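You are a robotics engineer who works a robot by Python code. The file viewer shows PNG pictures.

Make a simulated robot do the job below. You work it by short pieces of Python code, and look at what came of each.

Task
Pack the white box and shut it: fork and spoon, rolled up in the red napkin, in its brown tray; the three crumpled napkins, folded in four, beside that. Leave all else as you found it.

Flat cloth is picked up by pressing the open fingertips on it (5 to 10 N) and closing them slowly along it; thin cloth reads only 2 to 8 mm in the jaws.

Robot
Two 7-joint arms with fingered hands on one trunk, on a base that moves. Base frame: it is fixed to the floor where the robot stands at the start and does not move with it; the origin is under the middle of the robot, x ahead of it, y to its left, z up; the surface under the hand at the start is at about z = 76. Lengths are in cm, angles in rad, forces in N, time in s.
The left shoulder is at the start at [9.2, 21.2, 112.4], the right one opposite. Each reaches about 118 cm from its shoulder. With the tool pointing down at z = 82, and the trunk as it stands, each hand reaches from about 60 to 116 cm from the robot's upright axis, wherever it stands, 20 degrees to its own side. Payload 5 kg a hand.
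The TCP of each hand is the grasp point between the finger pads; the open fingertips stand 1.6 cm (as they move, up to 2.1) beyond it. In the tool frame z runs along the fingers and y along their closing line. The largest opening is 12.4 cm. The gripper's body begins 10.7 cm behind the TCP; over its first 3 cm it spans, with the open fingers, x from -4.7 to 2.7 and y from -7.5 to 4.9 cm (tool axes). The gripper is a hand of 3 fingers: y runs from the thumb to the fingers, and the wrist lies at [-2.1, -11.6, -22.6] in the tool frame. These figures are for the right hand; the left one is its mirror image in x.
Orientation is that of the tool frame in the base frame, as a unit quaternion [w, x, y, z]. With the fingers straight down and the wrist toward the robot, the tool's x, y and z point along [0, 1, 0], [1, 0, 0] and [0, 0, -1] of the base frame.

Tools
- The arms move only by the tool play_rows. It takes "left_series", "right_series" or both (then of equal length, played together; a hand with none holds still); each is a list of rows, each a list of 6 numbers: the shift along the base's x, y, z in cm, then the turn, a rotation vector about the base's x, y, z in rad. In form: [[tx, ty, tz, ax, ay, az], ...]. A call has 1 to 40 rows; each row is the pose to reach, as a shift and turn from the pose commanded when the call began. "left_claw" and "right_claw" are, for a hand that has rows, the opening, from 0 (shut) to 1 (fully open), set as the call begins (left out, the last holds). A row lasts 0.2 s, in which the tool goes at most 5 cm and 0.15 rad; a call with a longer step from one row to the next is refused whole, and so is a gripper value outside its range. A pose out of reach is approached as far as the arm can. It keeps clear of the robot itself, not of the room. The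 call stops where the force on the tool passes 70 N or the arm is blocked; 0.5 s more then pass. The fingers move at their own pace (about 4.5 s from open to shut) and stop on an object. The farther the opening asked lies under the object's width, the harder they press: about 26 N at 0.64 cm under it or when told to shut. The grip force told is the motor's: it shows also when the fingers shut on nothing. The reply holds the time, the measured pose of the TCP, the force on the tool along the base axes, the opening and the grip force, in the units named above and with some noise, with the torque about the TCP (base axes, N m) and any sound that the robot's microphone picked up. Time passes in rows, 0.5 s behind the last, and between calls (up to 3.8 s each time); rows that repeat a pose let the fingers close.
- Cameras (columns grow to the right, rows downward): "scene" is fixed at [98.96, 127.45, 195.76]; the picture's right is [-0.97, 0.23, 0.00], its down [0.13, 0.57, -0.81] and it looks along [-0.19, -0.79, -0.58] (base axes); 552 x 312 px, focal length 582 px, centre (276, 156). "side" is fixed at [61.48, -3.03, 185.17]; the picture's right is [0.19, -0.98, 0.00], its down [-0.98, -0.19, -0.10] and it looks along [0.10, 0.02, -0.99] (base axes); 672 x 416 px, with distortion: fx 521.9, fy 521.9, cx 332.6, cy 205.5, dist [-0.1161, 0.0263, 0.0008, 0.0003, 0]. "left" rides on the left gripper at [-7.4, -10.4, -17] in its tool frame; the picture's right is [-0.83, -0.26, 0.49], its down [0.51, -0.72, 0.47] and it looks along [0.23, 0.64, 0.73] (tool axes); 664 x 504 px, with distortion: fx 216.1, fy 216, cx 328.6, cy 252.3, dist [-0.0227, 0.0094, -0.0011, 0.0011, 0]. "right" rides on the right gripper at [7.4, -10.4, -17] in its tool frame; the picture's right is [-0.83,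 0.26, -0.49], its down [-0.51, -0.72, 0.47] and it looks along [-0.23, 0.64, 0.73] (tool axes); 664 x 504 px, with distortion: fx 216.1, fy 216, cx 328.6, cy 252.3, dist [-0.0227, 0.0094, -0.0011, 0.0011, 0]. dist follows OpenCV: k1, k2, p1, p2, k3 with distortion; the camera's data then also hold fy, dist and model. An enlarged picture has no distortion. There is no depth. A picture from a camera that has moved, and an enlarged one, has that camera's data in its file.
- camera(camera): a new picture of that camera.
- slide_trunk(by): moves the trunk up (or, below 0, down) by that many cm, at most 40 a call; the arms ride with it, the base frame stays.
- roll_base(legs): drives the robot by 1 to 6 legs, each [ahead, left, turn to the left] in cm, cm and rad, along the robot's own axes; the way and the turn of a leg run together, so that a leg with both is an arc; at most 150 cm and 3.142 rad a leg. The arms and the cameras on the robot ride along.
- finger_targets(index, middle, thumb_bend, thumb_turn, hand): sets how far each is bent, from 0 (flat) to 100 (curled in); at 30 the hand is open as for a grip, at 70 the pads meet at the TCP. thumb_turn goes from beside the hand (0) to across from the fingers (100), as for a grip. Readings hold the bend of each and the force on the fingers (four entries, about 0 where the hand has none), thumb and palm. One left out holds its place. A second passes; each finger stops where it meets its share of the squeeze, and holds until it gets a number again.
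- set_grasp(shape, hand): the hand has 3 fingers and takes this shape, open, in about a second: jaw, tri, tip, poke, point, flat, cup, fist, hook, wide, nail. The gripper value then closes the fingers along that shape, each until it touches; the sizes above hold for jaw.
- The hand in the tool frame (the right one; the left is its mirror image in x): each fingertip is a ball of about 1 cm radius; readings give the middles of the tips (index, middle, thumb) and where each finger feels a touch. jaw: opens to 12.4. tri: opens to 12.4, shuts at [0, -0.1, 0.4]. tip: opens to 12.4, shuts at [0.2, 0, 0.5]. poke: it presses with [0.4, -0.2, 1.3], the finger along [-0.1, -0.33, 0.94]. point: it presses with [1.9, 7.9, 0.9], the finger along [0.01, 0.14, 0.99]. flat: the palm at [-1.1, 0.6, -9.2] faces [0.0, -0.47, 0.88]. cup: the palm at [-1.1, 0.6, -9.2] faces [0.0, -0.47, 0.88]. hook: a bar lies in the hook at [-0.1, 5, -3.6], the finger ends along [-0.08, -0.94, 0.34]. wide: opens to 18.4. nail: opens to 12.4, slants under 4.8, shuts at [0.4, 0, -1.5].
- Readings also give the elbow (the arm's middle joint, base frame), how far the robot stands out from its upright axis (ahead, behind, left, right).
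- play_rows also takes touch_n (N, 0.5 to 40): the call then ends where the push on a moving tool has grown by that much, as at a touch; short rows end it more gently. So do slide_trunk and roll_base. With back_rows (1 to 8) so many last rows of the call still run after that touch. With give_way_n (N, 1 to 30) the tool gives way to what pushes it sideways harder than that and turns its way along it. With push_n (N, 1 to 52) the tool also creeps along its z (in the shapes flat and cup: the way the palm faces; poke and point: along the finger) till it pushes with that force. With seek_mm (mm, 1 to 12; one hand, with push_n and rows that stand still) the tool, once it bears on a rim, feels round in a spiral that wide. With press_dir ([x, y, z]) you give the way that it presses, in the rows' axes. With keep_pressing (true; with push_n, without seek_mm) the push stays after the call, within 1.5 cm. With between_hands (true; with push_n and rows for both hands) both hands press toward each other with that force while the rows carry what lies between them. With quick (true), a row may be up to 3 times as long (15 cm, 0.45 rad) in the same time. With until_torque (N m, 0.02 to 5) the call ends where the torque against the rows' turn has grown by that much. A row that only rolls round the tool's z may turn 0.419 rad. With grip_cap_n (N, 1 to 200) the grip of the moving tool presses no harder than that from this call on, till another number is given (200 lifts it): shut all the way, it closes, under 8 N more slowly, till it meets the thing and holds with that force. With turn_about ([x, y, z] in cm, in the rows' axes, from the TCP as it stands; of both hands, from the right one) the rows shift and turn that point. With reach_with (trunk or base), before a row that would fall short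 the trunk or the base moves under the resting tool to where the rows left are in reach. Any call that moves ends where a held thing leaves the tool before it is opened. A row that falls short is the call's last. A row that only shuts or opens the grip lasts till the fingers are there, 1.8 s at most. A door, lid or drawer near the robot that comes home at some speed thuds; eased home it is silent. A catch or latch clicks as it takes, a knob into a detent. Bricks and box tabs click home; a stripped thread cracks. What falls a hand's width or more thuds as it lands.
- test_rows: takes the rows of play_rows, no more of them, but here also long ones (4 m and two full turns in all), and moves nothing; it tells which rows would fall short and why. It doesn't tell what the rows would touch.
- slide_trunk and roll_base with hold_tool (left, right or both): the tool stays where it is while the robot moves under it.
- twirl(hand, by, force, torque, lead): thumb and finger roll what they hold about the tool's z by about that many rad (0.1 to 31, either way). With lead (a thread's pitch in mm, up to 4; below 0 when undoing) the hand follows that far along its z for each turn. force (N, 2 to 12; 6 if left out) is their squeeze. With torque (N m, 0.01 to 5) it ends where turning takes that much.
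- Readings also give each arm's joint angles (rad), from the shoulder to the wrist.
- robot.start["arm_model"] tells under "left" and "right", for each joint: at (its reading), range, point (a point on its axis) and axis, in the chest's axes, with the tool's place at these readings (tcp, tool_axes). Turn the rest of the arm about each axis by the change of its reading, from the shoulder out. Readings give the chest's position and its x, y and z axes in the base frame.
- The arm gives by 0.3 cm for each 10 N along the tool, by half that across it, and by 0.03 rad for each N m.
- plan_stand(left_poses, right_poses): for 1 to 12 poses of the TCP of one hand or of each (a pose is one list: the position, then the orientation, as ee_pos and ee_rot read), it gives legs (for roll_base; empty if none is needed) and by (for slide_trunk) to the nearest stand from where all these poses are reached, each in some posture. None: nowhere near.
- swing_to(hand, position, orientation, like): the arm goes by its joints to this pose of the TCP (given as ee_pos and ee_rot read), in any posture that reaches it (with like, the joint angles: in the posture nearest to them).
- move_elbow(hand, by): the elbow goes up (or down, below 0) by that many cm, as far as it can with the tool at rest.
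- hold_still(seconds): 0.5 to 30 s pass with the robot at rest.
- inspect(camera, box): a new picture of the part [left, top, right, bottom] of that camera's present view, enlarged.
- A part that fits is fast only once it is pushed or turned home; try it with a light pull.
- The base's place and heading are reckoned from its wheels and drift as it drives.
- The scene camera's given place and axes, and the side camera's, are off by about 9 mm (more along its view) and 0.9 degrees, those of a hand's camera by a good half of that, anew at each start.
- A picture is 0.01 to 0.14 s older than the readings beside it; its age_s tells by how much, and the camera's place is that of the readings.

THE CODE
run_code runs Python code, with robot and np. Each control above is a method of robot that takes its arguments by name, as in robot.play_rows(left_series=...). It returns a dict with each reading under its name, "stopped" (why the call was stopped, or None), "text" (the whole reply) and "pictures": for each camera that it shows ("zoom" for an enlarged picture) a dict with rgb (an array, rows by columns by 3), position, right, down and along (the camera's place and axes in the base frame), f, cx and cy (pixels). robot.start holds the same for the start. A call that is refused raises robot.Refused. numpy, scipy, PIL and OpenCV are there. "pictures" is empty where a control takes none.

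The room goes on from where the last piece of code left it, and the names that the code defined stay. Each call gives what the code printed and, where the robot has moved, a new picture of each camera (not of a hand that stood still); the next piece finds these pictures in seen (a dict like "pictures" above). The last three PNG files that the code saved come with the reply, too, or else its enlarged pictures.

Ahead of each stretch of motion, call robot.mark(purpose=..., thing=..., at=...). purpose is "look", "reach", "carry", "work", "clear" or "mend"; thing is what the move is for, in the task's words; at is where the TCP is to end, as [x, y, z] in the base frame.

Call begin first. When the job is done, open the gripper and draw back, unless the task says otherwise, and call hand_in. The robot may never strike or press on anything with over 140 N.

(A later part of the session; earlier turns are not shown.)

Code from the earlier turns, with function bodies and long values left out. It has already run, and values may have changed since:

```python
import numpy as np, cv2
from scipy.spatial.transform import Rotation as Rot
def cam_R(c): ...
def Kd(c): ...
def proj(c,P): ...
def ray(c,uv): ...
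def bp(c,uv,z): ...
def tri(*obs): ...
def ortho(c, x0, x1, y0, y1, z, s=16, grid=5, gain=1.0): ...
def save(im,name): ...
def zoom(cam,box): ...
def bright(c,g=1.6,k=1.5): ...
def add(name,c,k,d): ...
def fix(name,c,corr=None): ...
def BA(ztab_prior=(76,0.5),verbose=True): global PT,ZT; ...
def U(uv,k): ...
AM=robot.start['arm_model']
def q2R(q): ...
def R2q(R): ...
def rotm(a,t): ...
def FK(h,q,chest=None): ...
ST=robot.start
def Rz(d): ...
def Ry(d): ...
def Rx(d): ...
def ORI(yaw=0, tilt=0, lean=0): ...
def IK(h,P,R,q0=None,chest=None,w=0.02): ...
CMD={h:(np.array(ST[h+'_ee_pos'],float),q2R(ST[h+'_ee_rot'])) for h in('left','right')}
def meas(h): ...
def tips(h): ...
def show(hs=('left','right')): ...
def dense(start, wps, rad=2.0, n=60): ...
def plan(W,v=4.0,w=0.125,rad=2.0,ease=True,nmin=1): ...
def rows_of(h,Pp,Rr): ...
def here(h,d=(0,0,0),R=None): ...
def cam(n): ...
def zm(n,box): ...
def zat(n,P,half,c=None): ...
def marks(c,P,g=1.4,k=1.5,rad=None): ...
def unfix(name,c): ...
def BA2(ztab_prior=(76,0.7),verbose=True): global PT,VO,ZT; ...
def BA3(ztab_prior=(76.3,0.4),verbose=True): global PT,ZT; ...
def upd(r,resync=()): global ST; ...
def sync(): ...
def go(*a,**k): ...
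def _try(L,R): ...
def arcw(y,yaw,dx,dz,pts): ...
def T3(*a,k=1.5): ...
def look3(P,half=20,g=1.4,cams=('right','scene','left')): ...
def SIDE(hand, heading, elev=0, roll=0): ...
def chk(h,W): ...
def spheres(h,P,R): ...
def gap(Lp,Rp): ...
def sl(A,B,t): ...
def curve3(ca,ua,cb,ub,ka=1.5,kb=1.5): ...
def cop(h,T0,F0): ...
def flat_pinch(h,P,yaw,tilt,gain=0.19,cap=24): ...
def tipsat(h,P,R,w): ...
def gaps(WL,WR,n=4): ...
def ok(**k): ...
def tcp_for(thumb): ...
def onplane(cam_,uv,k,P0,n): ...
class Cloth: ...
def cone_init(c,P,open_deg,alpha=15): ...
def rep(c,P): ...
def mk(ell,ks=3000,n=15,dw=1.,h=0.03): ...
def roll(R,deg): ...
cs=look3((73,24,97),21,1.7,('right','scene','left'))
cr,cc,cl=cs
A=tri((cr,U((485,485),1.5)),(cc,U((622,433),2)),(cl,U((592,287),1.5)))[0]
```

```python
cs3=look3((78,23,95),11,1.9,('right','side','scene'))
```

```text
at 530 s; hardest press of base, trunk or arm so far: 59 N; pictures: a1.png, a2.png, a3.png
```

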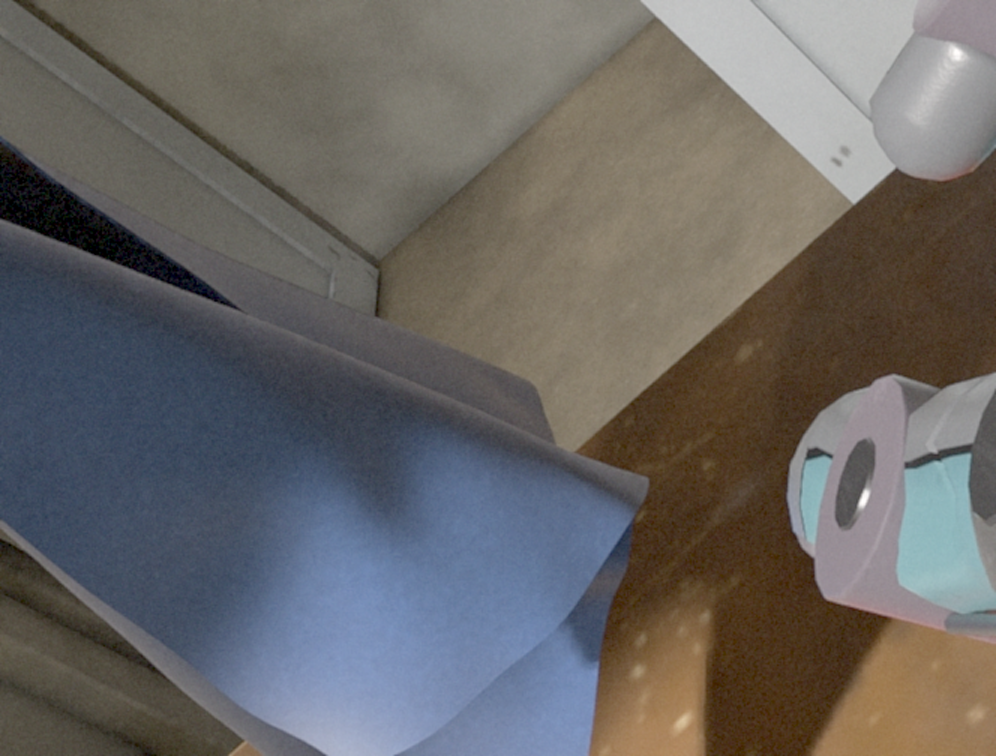

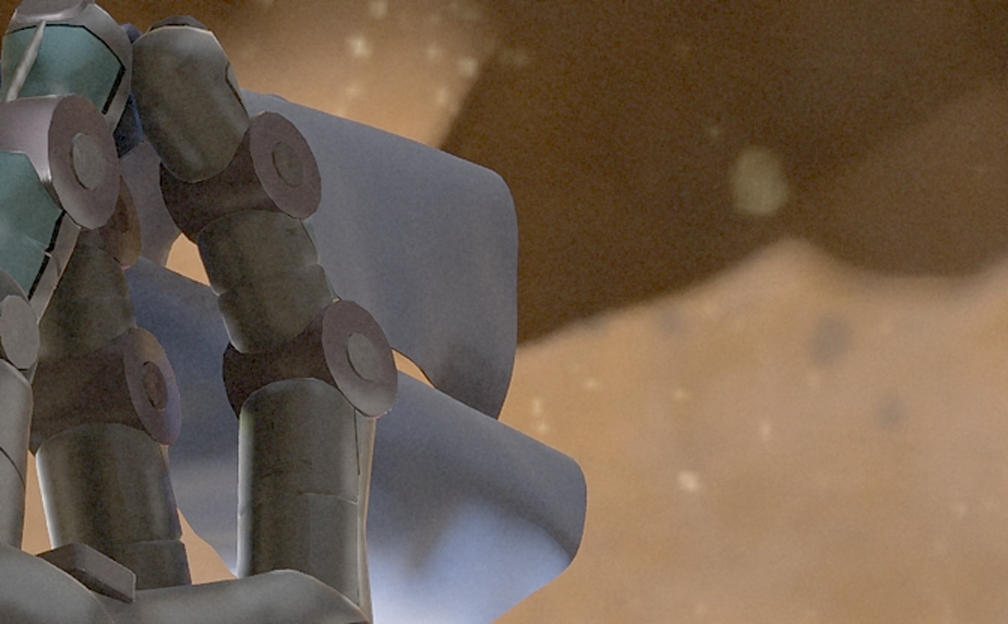

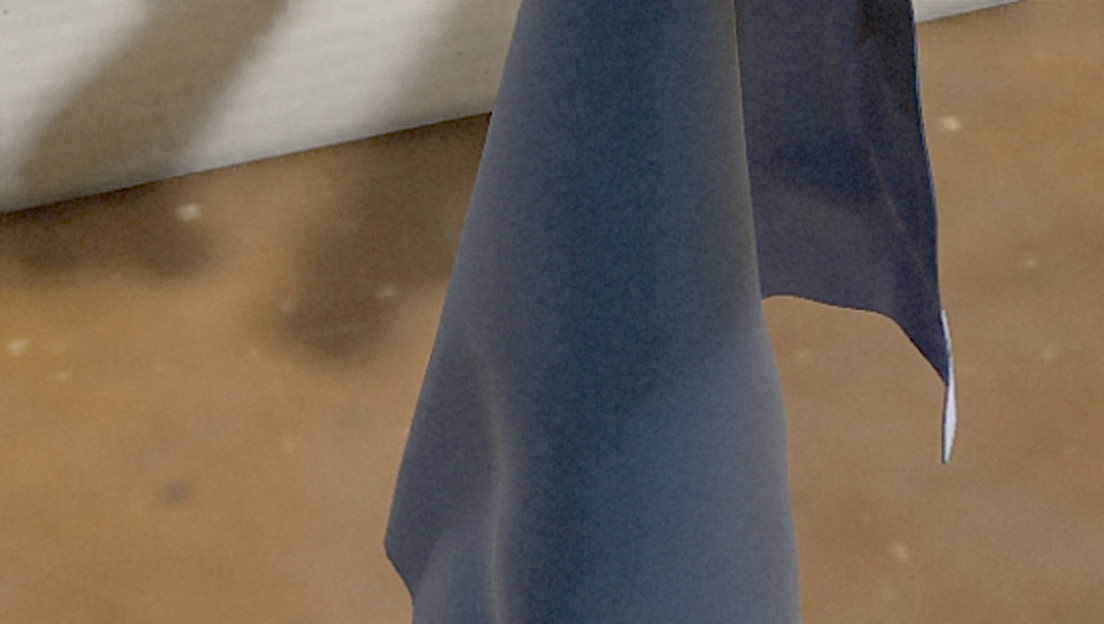

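```python
for h in ('left','right'):
    print(h,np.round(AM[h]['range'],2).tolist(),np.round(ST[h+'_joint angles'],2),ST[h+'_elbow'])
PL,RL=meas('left')
for y in (25.5,18):
    print('left y',y)
    chk('left',[((76.5,y,114),Rz(d)@RL) for d in (0,15,30,45,60,75,90)])
    chk('left',[((76.5,y,114),Rz(d)@RL) for d in (-30,-60,-90,-120,-150)])
for y in (26,18):
  for el in (-15,-30):
    print('right',y,el)
    chk('right',[((71,y,96),SIDE('right',hd,el)) for hd in (45,30,15,0,-15,-30)])
```

```text
left [[-1.15, 2.97], [-0.4, 2.57], [-2.57, 2.57], [0.03, 2.51], [-2.86, 2.86], [-2.01, 2.01], [-3.0, 3.0]] [ 1.89  0.73 -1.28  2.06  0.94 -1.58 -1.38] [44.4, 62.4, 122.18]
right [[-1.15, 2.97], [-0.4, 2.57], [-2.57, 2.57], [0.03, 2.51], [-2.86, 2.86], [-2.01, 2.01], [-3.0, 3.0]] [ 1.44  0.85 -1.5   2.35 -0.2  -1.27  2.79] [35.71, -42.88, 107.39]
left y 25.5
left [ 76.5  25.5 114. ] [ 1.89  0.73 -1.28  2.06  0.94 -1.58 -1.38] 0.0 [[44.0, 62.0, 122.0], [59.0, 22.0, 132.0]]
left [ 76.5  25.5 114. ] [ 1.95  0.64 -1.36  1.99  0.91 -1.72 -1.12] 0.0 [[47.0, 59.0, 124.0], [60.0, 17.0, 132.0]]
left [ 76.5  25.5 114. ] [ 2.    0.55 -1.42  1.88  0.93 -1.85 -0.9 ] 0.0 [[49.0, 55.0, 126.0], [63.0, 13.0, 132.0]]
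left [ 76.5  25.5 114. ] [ 2.03  0.47 -1.46  1.75  0.97 -1.96 -0.7 ] 0.0 [[51.0, 51.0, 127.0], [67.0, 10.0, 132.0]]
left [ 76.5  25.5 114. ] [ 2.09  0.4  -1.55  1.61  1.08 -2.01 -0.5 ] 0.0 [[52.0, 48.0, 130.0], [71.0, 8.0, 132.0]]
left [ 76.5  25.5 114. ] [ 2.18  0.33 -1.69  1.45  1.25 -2.01 -0.3 ] 0.0 [[52.0, 45.0, 133.0], [76.0, 8.0, 132.0]]
left [ 76.5  25.5 114. ] [ 2.24  0.27 -1.81  1.29  1.43 -2.01 -0.13] 0.0 [[53.0, 42.0, 136.0], [80.0, 8.0, 132.0]]
left [ 76.5  25.5 114. ] [ 1.9   0.92 -1.29  2.07  1.21 -1.22 -1.96] 0.0 [[38.0, 69.0, 123.0], [59.0, 31.0, 132.0]]
left [ 76.5  25.5 114. ] [ 1.92  1.   -1.32  1.93  1.68 -1.09 -2.75] 0.0 [[35.0, 71.0, 124.0], [64.0, 39.0, 132.0]]
left [ 76.5  25.5 114. ] [ 1.41  0.62 -0.47  1.81  1.57 -1.81 -3.  ] 7.62 [[41.0, 59.0, 106.0], [68.0, 39.0, 135.0]]
left [ 76.5  25.5 114. ] [ 1.46  0.53 -0.44  1.75  1.78 -2.01 -3.  ] 18.9 [[44.0, 56.0, 106.0], [70.0, 37.0, 137.0]]
left [ 76.5  25.5 114. ] [ 1.5   0.53 -0.51  1.74  2.04 -2.01 -3.  ] 30.48 [[45.0, 55.0, 108.0], [70.0, 35.0, 137.0]]
left y 18
left [ 76.5  18.  114. ] [ 1.98  0.59 -1.39  2.    0.95 -1.59 -1.26] 0.0 [[48.0, 57.0, 125.0], [59.0, 14.0, 132.0]]
left [ 76.5  18.  114. ] [ 2.02  0.5  -1.45  1.92  0.94 -1.72 -1.02] 0.0 [[50.0, 53.0, 127.0], [60.0, 10.0, 132.0]]
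left [ 76.5  18.  114. ] [ 2.06  0.41 -1.49  1.8   0.98 -1.84 -0.81] 0.0 [[52.0, 49.0, 128.0], [63.0, 6.0, 132.0]]
left [ 76.5  18.  114. ] [ 2.06  0.32 -1.5   1.66  1.   -1.96 -0.64] 0.0 [[53.0, 45.0, 128.0], [67.0, 3.0, 132.0]]
left [ 76.5  18.  114. ] [ 2.12  0.26 -1.58  1.51  1.12 -2.01 -0.44] 0.0 [[54.0, 42.0, 131.0], [71.0, 1.0, 132.0]]
left [ 76.5  18.  114. ] [ 2.19  0.19 -1.71  1.34  1.3  -2.01 -0.26] 0.0 [[54.0, 39.0, 134.0], [76.0, 0.0, 132.0]]
left [ 76.5  18.  114. ] [ 2.25  0.12 -1.83  1.17  1.48 -2.01 -0.11] 0.0 [[54.0, 36.0, 136.0], [80.0, 0.0, 132.0]]
left [ 76.5  18.  114. ] [ 1.92  0.77 -1.32  2.05  1.15 -1.26 -1.83] 0.0 [[43.0, 64.0, 123.0], [59.0, 24.0, 132.0]]
left [ 76.5  18.  114. ] [ 2.06  0.89 -1.5   1.94  1.65 -0.99 -2.6 ] 0.0 [[40.0, 68.0, 128.0], [64.0, 31.0, 132.0]]
left [ 76.5  18.  114. ] [ 1.49  0.6  -0.64  1.8   1.57 -1.68 -3.  ] 5.56 [[43.0, 58.0, 108.0], [69.0, 33.0, 134.0]]
left [ 76.5  18.  114. ] [ 1.48  0.43 -0.49  1.73  1.72 -2.01 -3.  ] 17.1 [[46.0, 51.0, 106.0], [71.0, 31.0, 137.0]]
left [ 76.5  18.  114. ] [ 1.53  0.43 -0.56  1.72  1.98 -2.01 -3.  ] 28.66 [[47.0, 51.0, 108.0], [71.0, 28.0, 138.0]]
right 26 -15
right [71 26 96] [ 1.38  0.42 -1.5   2.01 -0.39 -1.44  2.89] 0.0 [[43.0, -26.0, 99.0], [47.0, 18.0, 100.0]]
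right [71 26 96] [ 1.31  0.28 -1.45  1.94 -0.48 -1.73  2.87] 0.0 [[43.0, -19.0, 96.0], [46.0, 25.0, 100.0]]
right [71 26 96] [ 1.23  0.13 -1.37  1.81 -0.61 -1.94  2.82] 0.0 [[41.0, -12.0, 93.0], [46.0, 31.0, 100.0]]
right [71 26 96] [ 1.06 -0.06 -1.16  1.64 -0.92 -2.01  2.7 ] 0.0 [[35.0, -3.0, 88.0], [49.0, 38.0, 100.0]]
right [71 26 96] [ 0.94 -0.28 -0.93  1.43 -1.25 -2.01  2.67] 0.0 [[30.0, 7.0, 87.0], [52.0, 43.0, 100.0]]
right [71 26 96] [ 0.9  -0.4  -0.77  1.3  -1.45 -2.01  2.73] 3.08 [[28.0, 12.0, 88.0], [56.0, 44.0, 99.0]]
right 26 -30
right [71 26 96] [ 1.48  0.4  -1.49  2.03 -0.09 -1.57  2.7 ] 0.0 [[46.0, -25.0, 103.0], [48.0, 20.0, 105.0]]
right [71 26 96] [ 1.4   0.26 -1.42  1.96 -0.19 -1.85  2.72] 0.0 [[46.0, -18.0, 99.0], [47.0, 26.0, 105.0]]
right [71 26 96] [ 1.2   0.07 -1.22  1.83 -0.49 -2.01  2.57] 0.0 [[40.0, -10.0, 92.0], [48.0, 32.0, 105.0]]
right [71 26 96] [ 0.98 -0.17 -0.97  1.66 -0.92 -2.01  2.42] 0.0 [[32.0, 2.0, 87.0], [50.0, 38.0, 105.0]]
right [71 26 96] [ 0.9  -0.39 -0.78  1.47 -1.23 -2.01  2.44] 0.0 [[28.0, 11.0, 88.0], [54.0, 43.0, 105.0]]
right [71 26 96] [ 0.89 -0.4  -0.72  1.41 -1.32 -2.01  2.56] 5.46 [[28.0, 12.0, 88.0], [56.0, 42.0, 103.0]]
right 18 -15
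right [71 18 96] [ 1.36  0.6  -1.48  2.1  -0.39 -1.36  2.91] 0.0 [[40.0, -33.0, 101.0], [47.0, 10.0, 100.0]]
right [71 18 96] [ 1.27  0.45 -1.41  2.05 -0.48 -1.67  2.86] 0.0 [[40.0, -27.0, 96.0], [46.0, 17.0, 100.0]]
right [71 18 96] [ 1.21  0.29 -1.34  1.95 -0.59 -1.91  2.83] 0.0 [[40.0, -20.0, 93.0], [46.0, 23.0, 100.0]]
right [71 18 96] [ 1.05  0.1  -1.15  1.8  -0.87 -2.01  2.69] 0.0 [[35.0, -11.0, 87.0], [49.0, 30.0, 100.0]]
right [71 18 96] [ 0.92 -0.13 -0.93  1.62 -1.2  -2.01  2.62] 0.0 [[30.0, -0.0, 85.0], [52.0, 35.0, 100.0]]
right [71 18 96] [ 0.86 -0.36 -0.7   1.4  -1.49 -2.01  2.66] 0.0 [[27.0, 10.0, 87.0], [57.0, 39.0, 100.0]]
right 18 -30
right [71 18 96] [ 1.48  0.58 -1.49  2.13 -0.07 -1.49  2.71] 0.0 [[43.0, -32.0, 105.0], [48.0, 12.0, 105.0]]
right [71 18 96] [ 1.41  0.43 -1.42  2.08 -0.15 -1.8   2.74] 0.0 [[44.0, -26.0, 101.0], [47.0, 18.0, 105.0]]
right [71 18 96] [ 1.22  0.25 -1.23  1.97 -0.39 -2.01  2.61] 0.0 [[41.0, -18.0, 93.0], [48.0, 24.0, 105.0]]
right [71 18 96] [ 0.96 -0.02 -0.94  1.83 -0.86 -2.01  2.38] 0.0 [[32.0, -6.0, 85.0], [50.0, 30.0, 105.0]]
right [71 18 96] [ 0.88 -0.25 -0.77  1.65 -1.18 -2.01  2.37] 0.0 [[28.0, 5.0, 85.0], [54.0, 35.0, 105.0]]
right [71 18 96] [ 0.85 -0.4  -0.61  1.49 -1.41 -2.01  2.46] 1.62 [[27.0, 11.0, 87.0], [58.0, 37.0, 105.0]]
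at 530 s; hardest press of base, trunk or arm so far: 59 N; pictures: none, as the robot has not moved
```

```python
sync()
PL,RL=CMD['left']
RL2=Rz(85)@RL
chk('left',[(PL,Rz(d)@RL) for d in (30,60,85)]+[(np.array(PL)*(1-t)+t*np.array((66,35.6,104.5)),sl(RL2,ORI(-10,15),t)) for t in np.linspace(0.2,1,5)])
WL=[((76.5,27,114),Rz(42.5)@RL),((76.5,28.5,114),RL2)]
WR=[((65,13.5,98.3),SIDE('right',42,-19)),((65,16,97),SIDE('right',32,-16))]
print(gaps(WL,WR))
ok(L=WL,R=WR,w=0.09)
print(np.degrees(Rot.from_matrix(ORI(-10,15)@RL2.T).as_rotvec()))
```

```text
left [ 76.5  25.5 114. ] [ 2.03  0.56 -1.46  1.89  0.96 -1.81 -0.88] 0.0 [[49.0, 55.0, 127.0], [63.0, 14.0, 132.0]]
left [ 76.5  25.5 114. ] [ 2.09  0.4  -1.54  1.61  1.07 -2.01 -0.5 ] 0.0 [[52.0, 48.0, 129.0], [71.0, 8.0, 132.0]]
left [ 76.5  25.5 114. ] [ 2.22  0.29 -1.77  1.35  1.36 -2.01 -0.19] 0.0 [[53.0, 43.0, 135.0], [79.0, 8.0, 132.0]]
left [ 74.4  27.5 112.1] [ 2.2   0.47 -1.67  1.55  1.35 -1.87  0.08] 0.0 [[50.0, 52.0, 134.0], [74.0, 15.0, 134.0]]
left [ 72.3  29.5 110.2] [ 2.16  0.66 -1.58  1.77  1.3  -1.7   0.31] 0.0 [[46.0, 60.0, 132.0], [69.0, 22.0, 134.0]]
left [ 70.2  31.6 108.3] [ 2.09  0.86 -1.52  1.98  1.19 -1.51  0.54] 0.0 [[40.0, 67.0, 129.0], [63.0, 29.0, 133.0]]
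left [ 68.1  33.6 106.4] [ 1.99  1.06 -1.47  2.16  1.01 -1.29  0.79] 0.0 [[33.0, 73.0, 126.0], [56.0, 35.0, 129.0]]
left [ 66.   35.6 104.5] [ 1.85  1.25 -1.46  2.31  0.73 -1.05  1.1 ] 0.0 [[25.0, 77.0, 123.0], [50.0, 41.0, 123.0]]
[(13.0, 23.5), (13.1, 23.6), (13.4, 23.6), (14.0, 23.7), (14.8, 23.8), (15.7, 23.8), (16.6, 23.9), (17.6, 24.0)]
18 rows: every row is in reach
[-67.75600861 -55.91620973  34.34819308]
at 530 s; hardest press of base, trunk or arm so far: 59 N; pictures: scene, side
```

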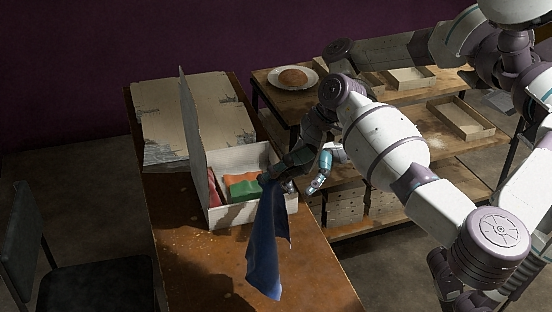

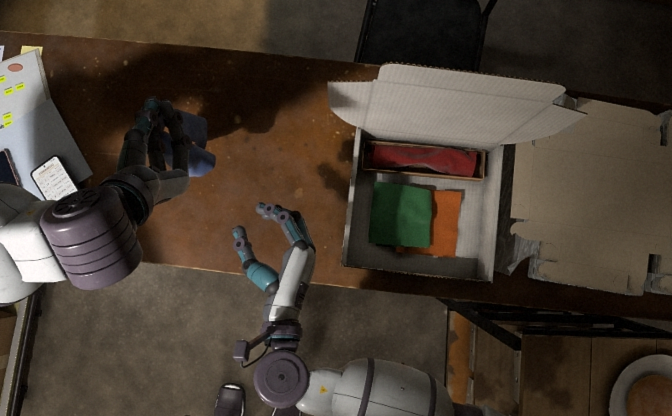

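```python
WL=[((77.3,26.5,114),Rz(42.5)@RL),((78,27.5,114),RL2)]
WR=[((65.3,13.2,98.3),SIDE('right',42,-19)),((65.8,15.5,97),SIDE('right',32,-16))]
robot.mark(purpose='reach',thing='blue napkin, second corner',at=[65.8,15.5,97])
go(L=WL,R=WR,w=0.075,hold=6)
cs=look3((75,24,96),14,1.7,('right','scene','left'))
```

```text
t 535.3 stopped None
left P [77.95, 27.49, 113.97] cmd [ 78.   27.5 114. ] rerr [0.003 0.    0.001] F [-0.4, 1.0, -1.7] w 0.0 g 21.9 ff [0.0, 0.1, 0.1, 0.0, 0.1, 0.0] el [51.49, 42.39, 140.28]
right P [65.74, 15.49, 96.96] cmd [65.8 15.5 97. ] rerr [ 0.007  0.006 -0.004] F [0.1, -0.2, 0.1] w 3.14 g 0.1 ff [0.0, 0.0, 0.0, 0.0, 0.0, 0.1] el [30.9, -27.79, 88.8]
  > left joints allow a turn about the tool's z of: [1.047, -1.745]
  > right joints allow a turn about the tool's z of: [1.92, -3.84]
  > hardest press of base, trunk or arm so far: 59 N
  > stops so far: 1
at 536 s; hardest press of base, trunk or arm so far: 59 N; pictures: scene, right, left, side, a1.png, a2.png, a3.png
```

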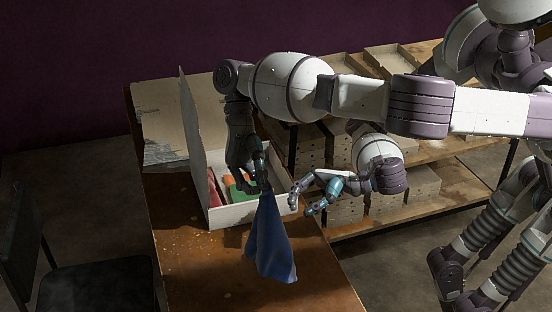

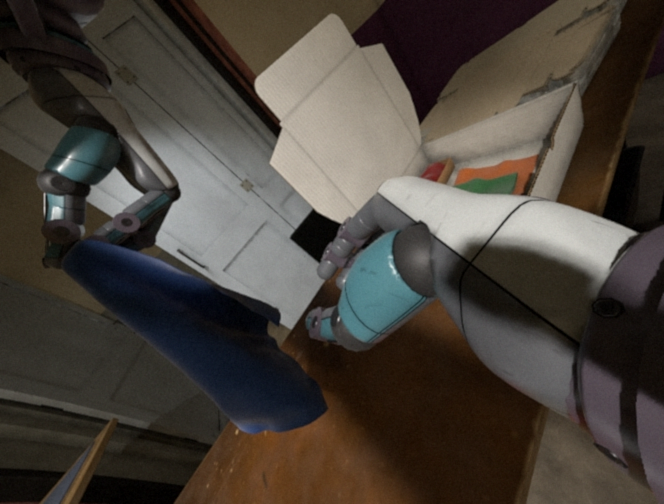

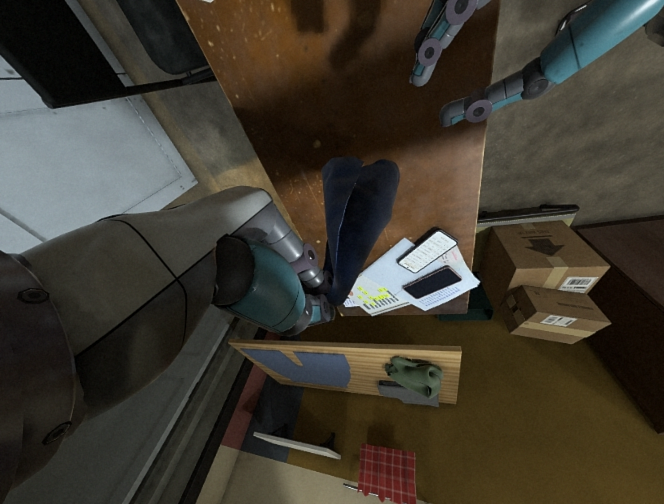

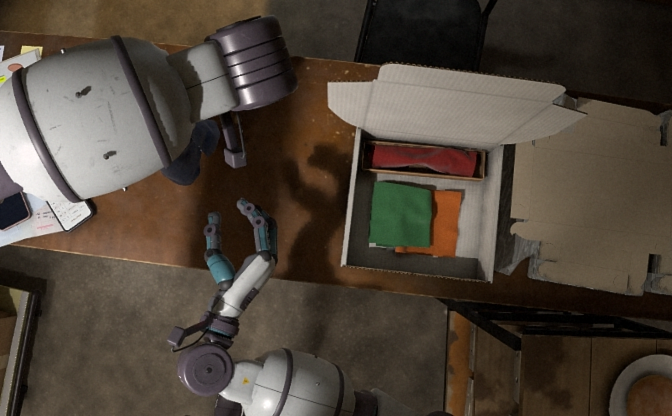

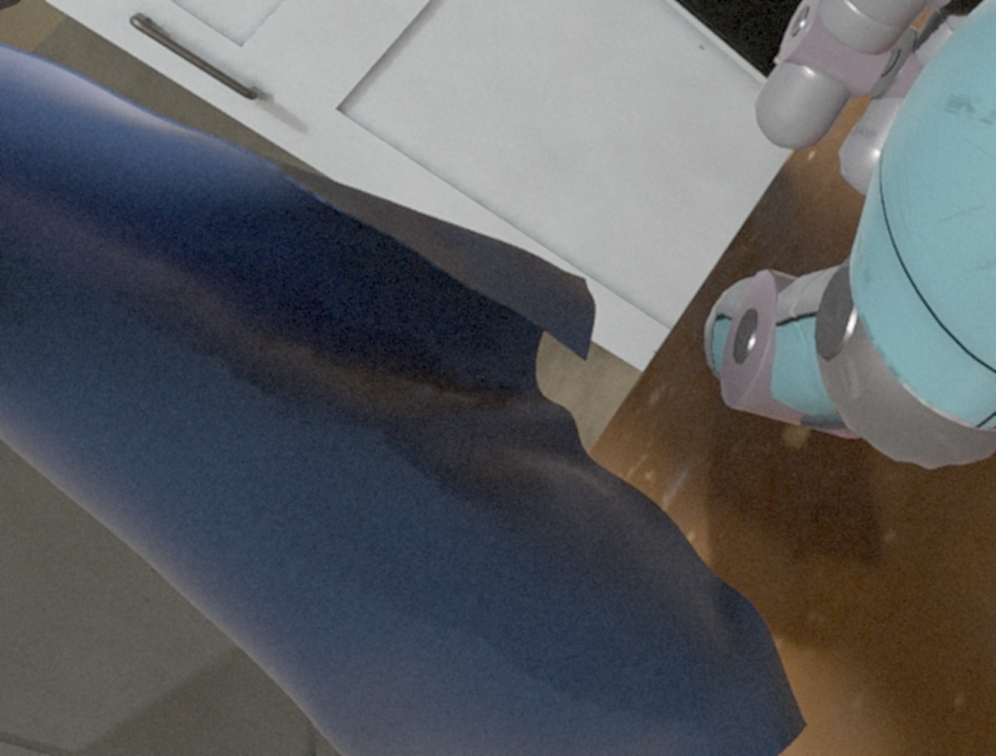

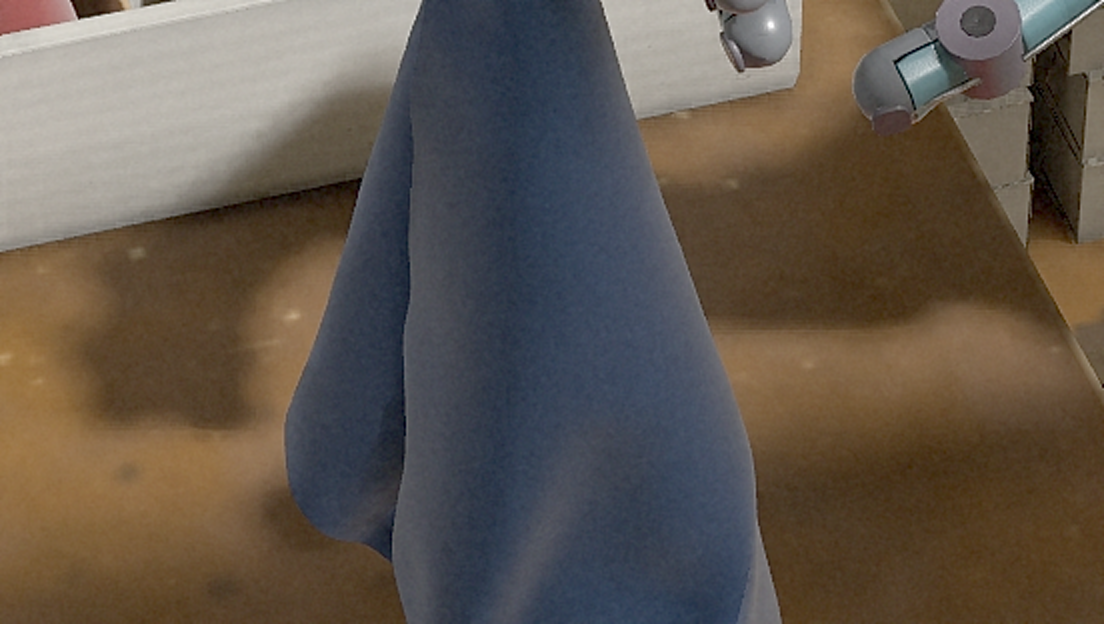

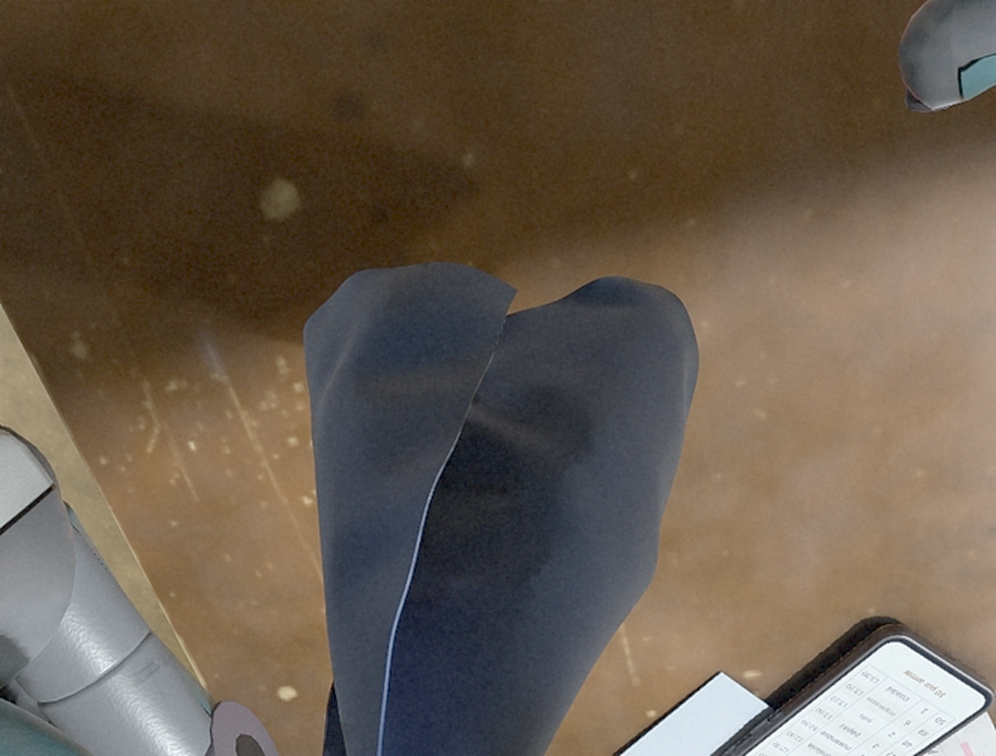

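```python
cs=look3((75.5,23.5,97),11,2.0,('right','left','side'))
```

```text
at 536 s; hardest press of base, trunk or arm so far: 59 N; pictures: a1.png, a2.png, a3.png
```

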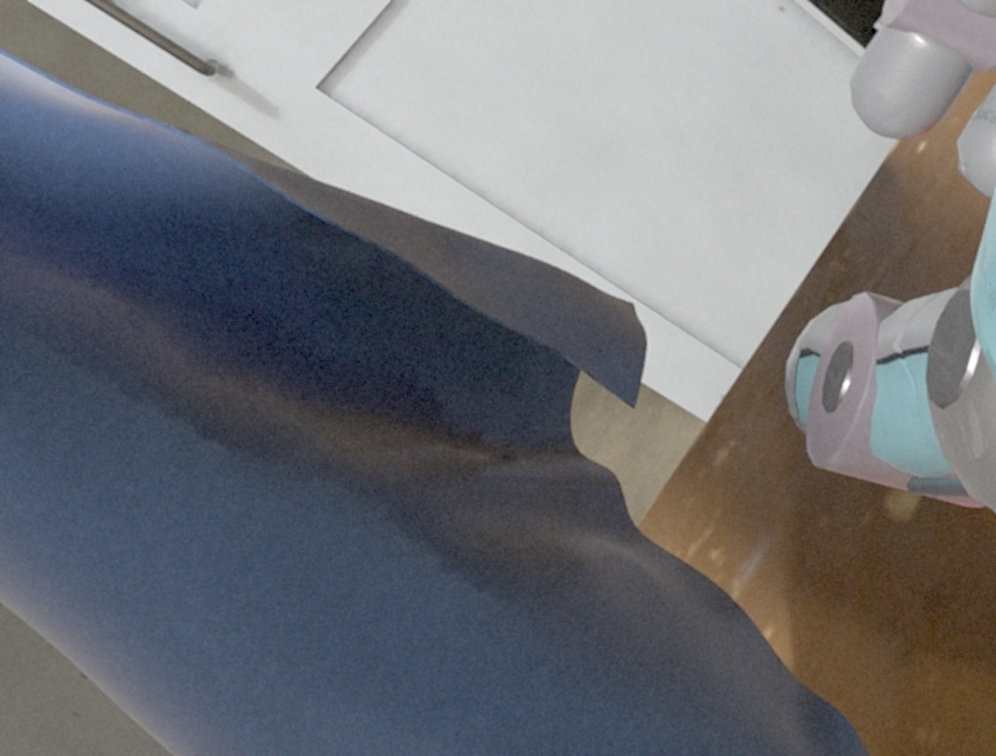

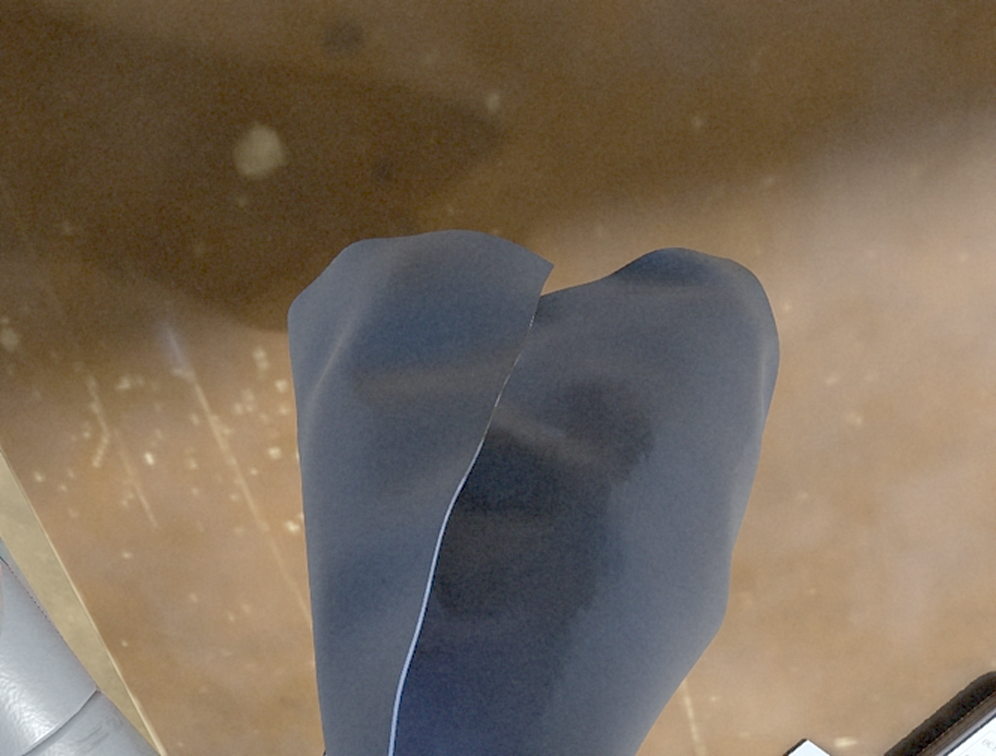

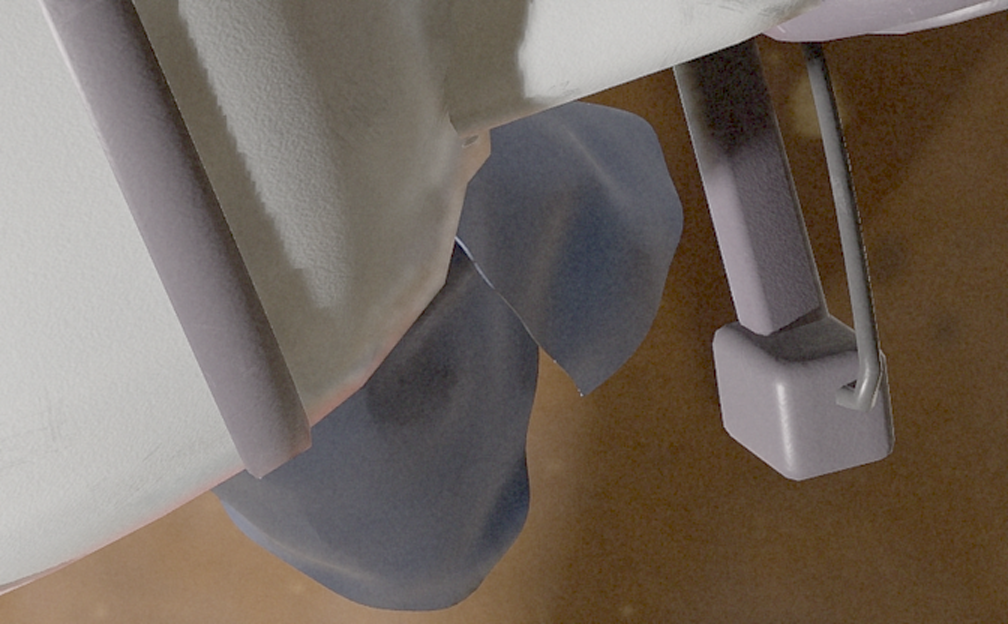

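```python
cr,cl,cd=cs
o=lambda c,u:(c,U(u,1.5))
print(tri(o(cr,(635,407)),o(cl,(553,266)),o(cd,(583,396))))
print(tri(o(cr,(635,407)),o(cl,(553,266))))
print(tri(o(cr,(635,407)),o(cd,(583,396))))
print('edge1 (side+right)')
E1=curve3(cr,[(580,371),(540,342),(470,305),(400,258),(330,220),(260,175),(190,130)],cd,[(583,396),(560,368),(538,345),(510,308),(480,272),(456,238)])
print('edge1 (left+right)')
E1b=curve3(cr,[(580,371),(540,342),(470,305),(400,258),(330,220),(260,175),(190,130)],cl,[(553,266),(540,298),(520,352),(497,402),(480,448),(450,510),(432,570),(415,640),(398,700),(392,755)])
print('edge2')
E2=curve3(cr,[(640,385),(646,345),(640,318),(633,303)],cd,[(583,396),(610,377),(635,352),(655,310),(668,260),(682,220),(672,165),(655,125),(620,108),(575,102)])
```

```text
(array([74.39, 22.23, 94.51]), [array([ 2.9, -2.3]), array([-1.4,  6.5]), array([1.9, 2.5])])
(array([74.31, 22.17, 94.54]), [array([ 3.8, -3.1]), array([0.7, 4.8])])
(array([74.46, 22.33, 94.5 ]), [array([ 0.5, -0.5]), array([-0.6, -0.1])])
edge1 (side+right)
(580, 371) [74.62 22.35 96.08] [566. 376.] 0.1
(540, 342) [74.65 22.27 97.26] [557. 365.] 0.0
(470, 305) [74.86 22.42 98.99] [533. 339.] 0.0
(400, 258) [ 75.01  22.39 100.79] [515. 315.] 0.0
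(330, 220) [ 75.25  22.53 102.37] [492. 287.] 0.0
(260, 175) [ 75.4   22.53 103.98] [474. 263.] 0.1
(190, 130) [ 75.57  22.52 105.53] [456. 238.] 0.3
edge1 (left+right)
(580, 371) [74.62 22.35 96.08] [536. 309.] 0.0
(540, 342) [74.65 22.27 97.26] [529. 327.] 0.1
(470, 305) [74.9  22.44 98.98] [511. 370.] 0.1
(400, 258) [ 75.05  22.4  100.78] [495. 408.] 0.1
(330, 220) [ 75.22  22.52 102.37] [478. 452.] 0.1
(260, 175) [ 75.43  22.53 103.98] [457. 496.] 0.0
(190, 130) [ 75.5   22.52 105.54] [441. 540.] 0.1
edge2
(640, 385) [81.89 23.35 90.95] [645. 120.] 0.1
(646, 345) [80.67 22.13 92.19] [672. 166.] 0.0
(640, 318) [77.94 21.2  94.14] [667. 265.] 0.0
(633, 303) [79.17 21.16 93.99] [681. 216.] 0.0
at 536 s; hardest press of base, trunk or arm so far: 59 N; pictures: none, as the robot has not moved
```

```python
print(bp(cd,U([(583,396),(610,377),(635,352),(655,310)],1.5),94.3))
A=np.array([74.45,22.3,94.5])
Rp=SIDE('right',22,-10);zp=Rp[:,2];yp=Rp[:,1]
Pp=np.array([75.95,21.55,95.95])-0.35*zp-0.4*yp
print(Pp,tipsat('right',Pp,Rp,3.1).round(1))
W=[(Pp-6*zp+0.4*yp,SIDE('right',25,-12)),(Pp-3.2*zp,Rp)]
print(gaps([CMD['left']]*2,W))
if ok(R=W+[(Pp,Rp)]):
    robot.mark(purpose='reach',thing='blue napkin, second corner',at=Pp.round(1).tolist())
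    go(R=W,v=2)
    cs=look3((74.5,22,96),10,2.0,('right','left','side'))
```

```text
[[74.49229707 22.36722419 94.3       ]
 [75.05618221 21.85305699 94.3       ]
 [75.74953652 21.41576973 94.3       ]
 [76.81292952 21.18204246 94.3       ]]
[75.48057312 21.79175312 96.01077686] [[77.1 19.7 96.7]
 [76.7 19.5 94.3]
 [75.  24.3 95.9]]
[(16.9, 23.1), (16.0, 22.2), (15.1, 21.3), (14.2, 20.4), (13.9, 20.2), (13.6, 19.9), (13.3, 19.7), (13.1, 19.5)]
4 rows: every row is in reach
t 537.2 stopped None
right P [72.58, 20.63, 96.61] cmd [72.56 20.61 96.57] rerr [-0.001  0.003  0.002] F [0.0, -0.3, -0.1] w 3.14 g 0.1 ff [0.1, 0.0, 0.0, 0.0, 0.0, 0.0] el [32.72, -17.1, 86.28]
  > right joints allow a turn about the tool's z of: [1.571, -6.283]
  > hardest press of base, trunk or arm so far: 59 N
  > stops so far: 1
at 538 s; hardest press of base, trunk or arm so far: 59 N; pictures: scene, right, side, a1.png, a2.png, a3.png
```

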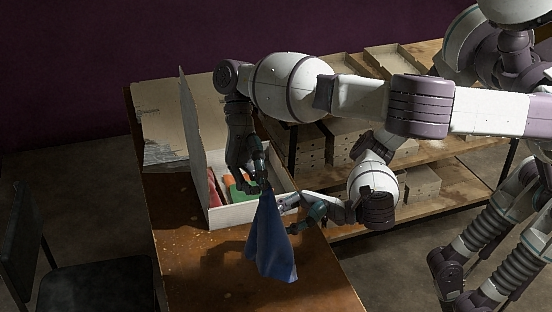

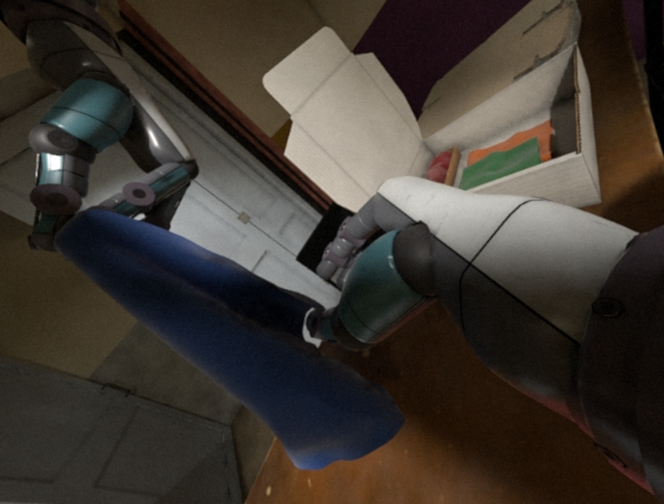

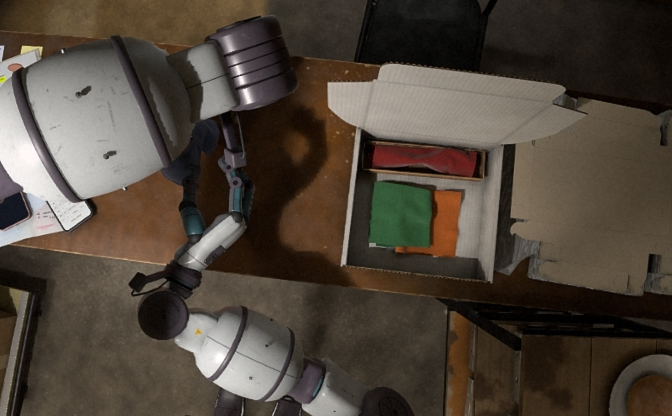

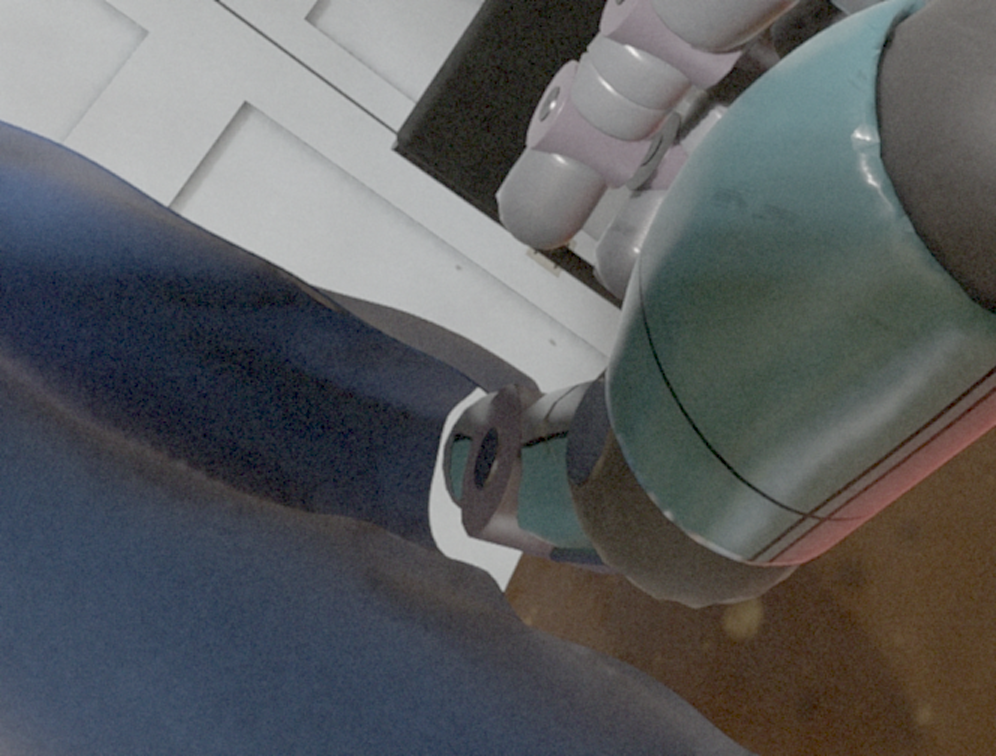

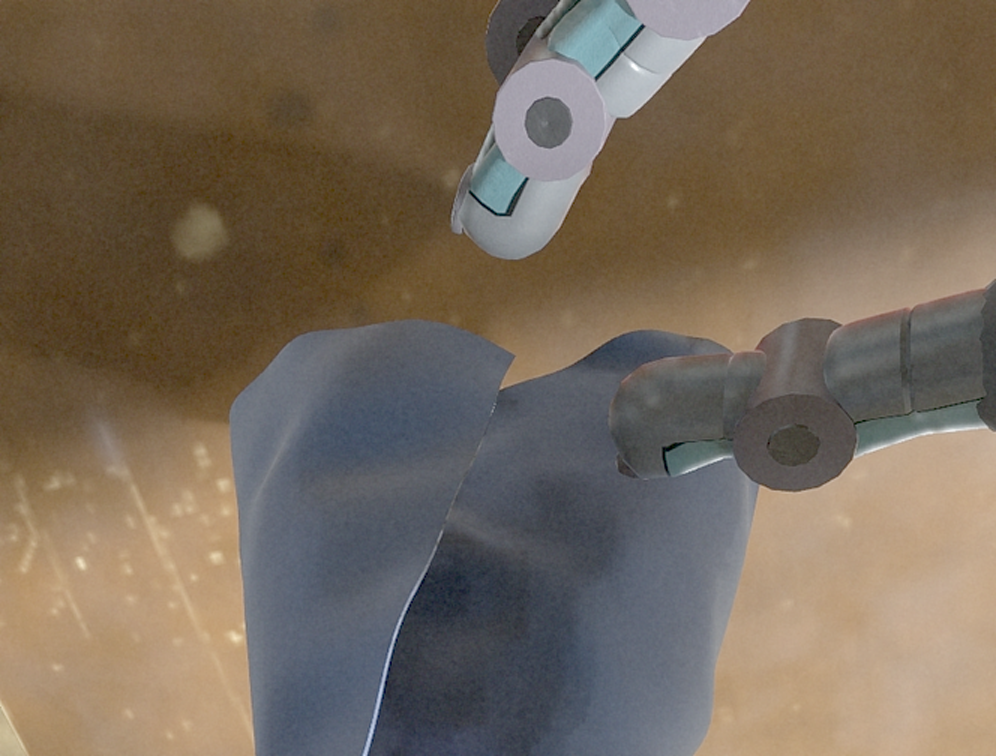

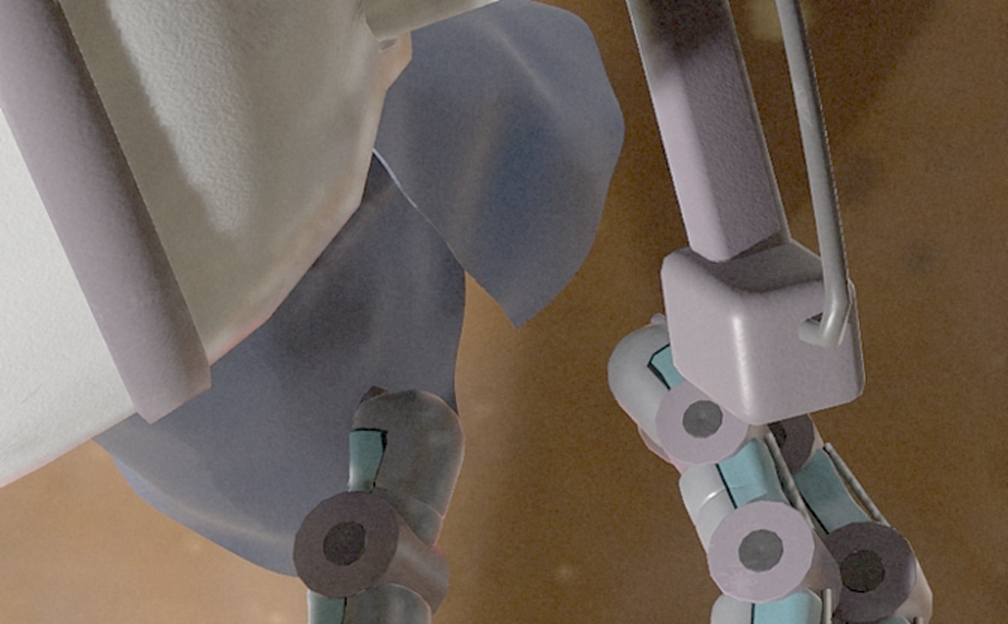

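```python
Pq=Pp+0.45*yp+np.array([0,0,0.1])
go(R=[(Pq,Rp)],v=1.2)
cs=look3((75.5,22,96),8,2.0,('right','left','side'))
```

```text
t 538.7 stopped None
right P [75.69, 21.37, 96.1] cmd [75.65 21.37 96.11] rerr [-0.002 -0.006  0.002] F [0.1, -0.1, -0.1] w 3.14 g 0.0 ff [0.1, 0.0, 0.0, 0.0, 0.0, 0.0] el [34.01, -16.09, 87.0]
  > right joints allow a turn about the tool's z of: [1.571, -6.283]
  > hardest press of base, trunk or arm so far: 59 N
  > stops so far: 1
at 539 s; hardest press of base, trunk or arm so far: 59 N; pictures: scene, right, side, a1.png, a2.png, a3.png
```

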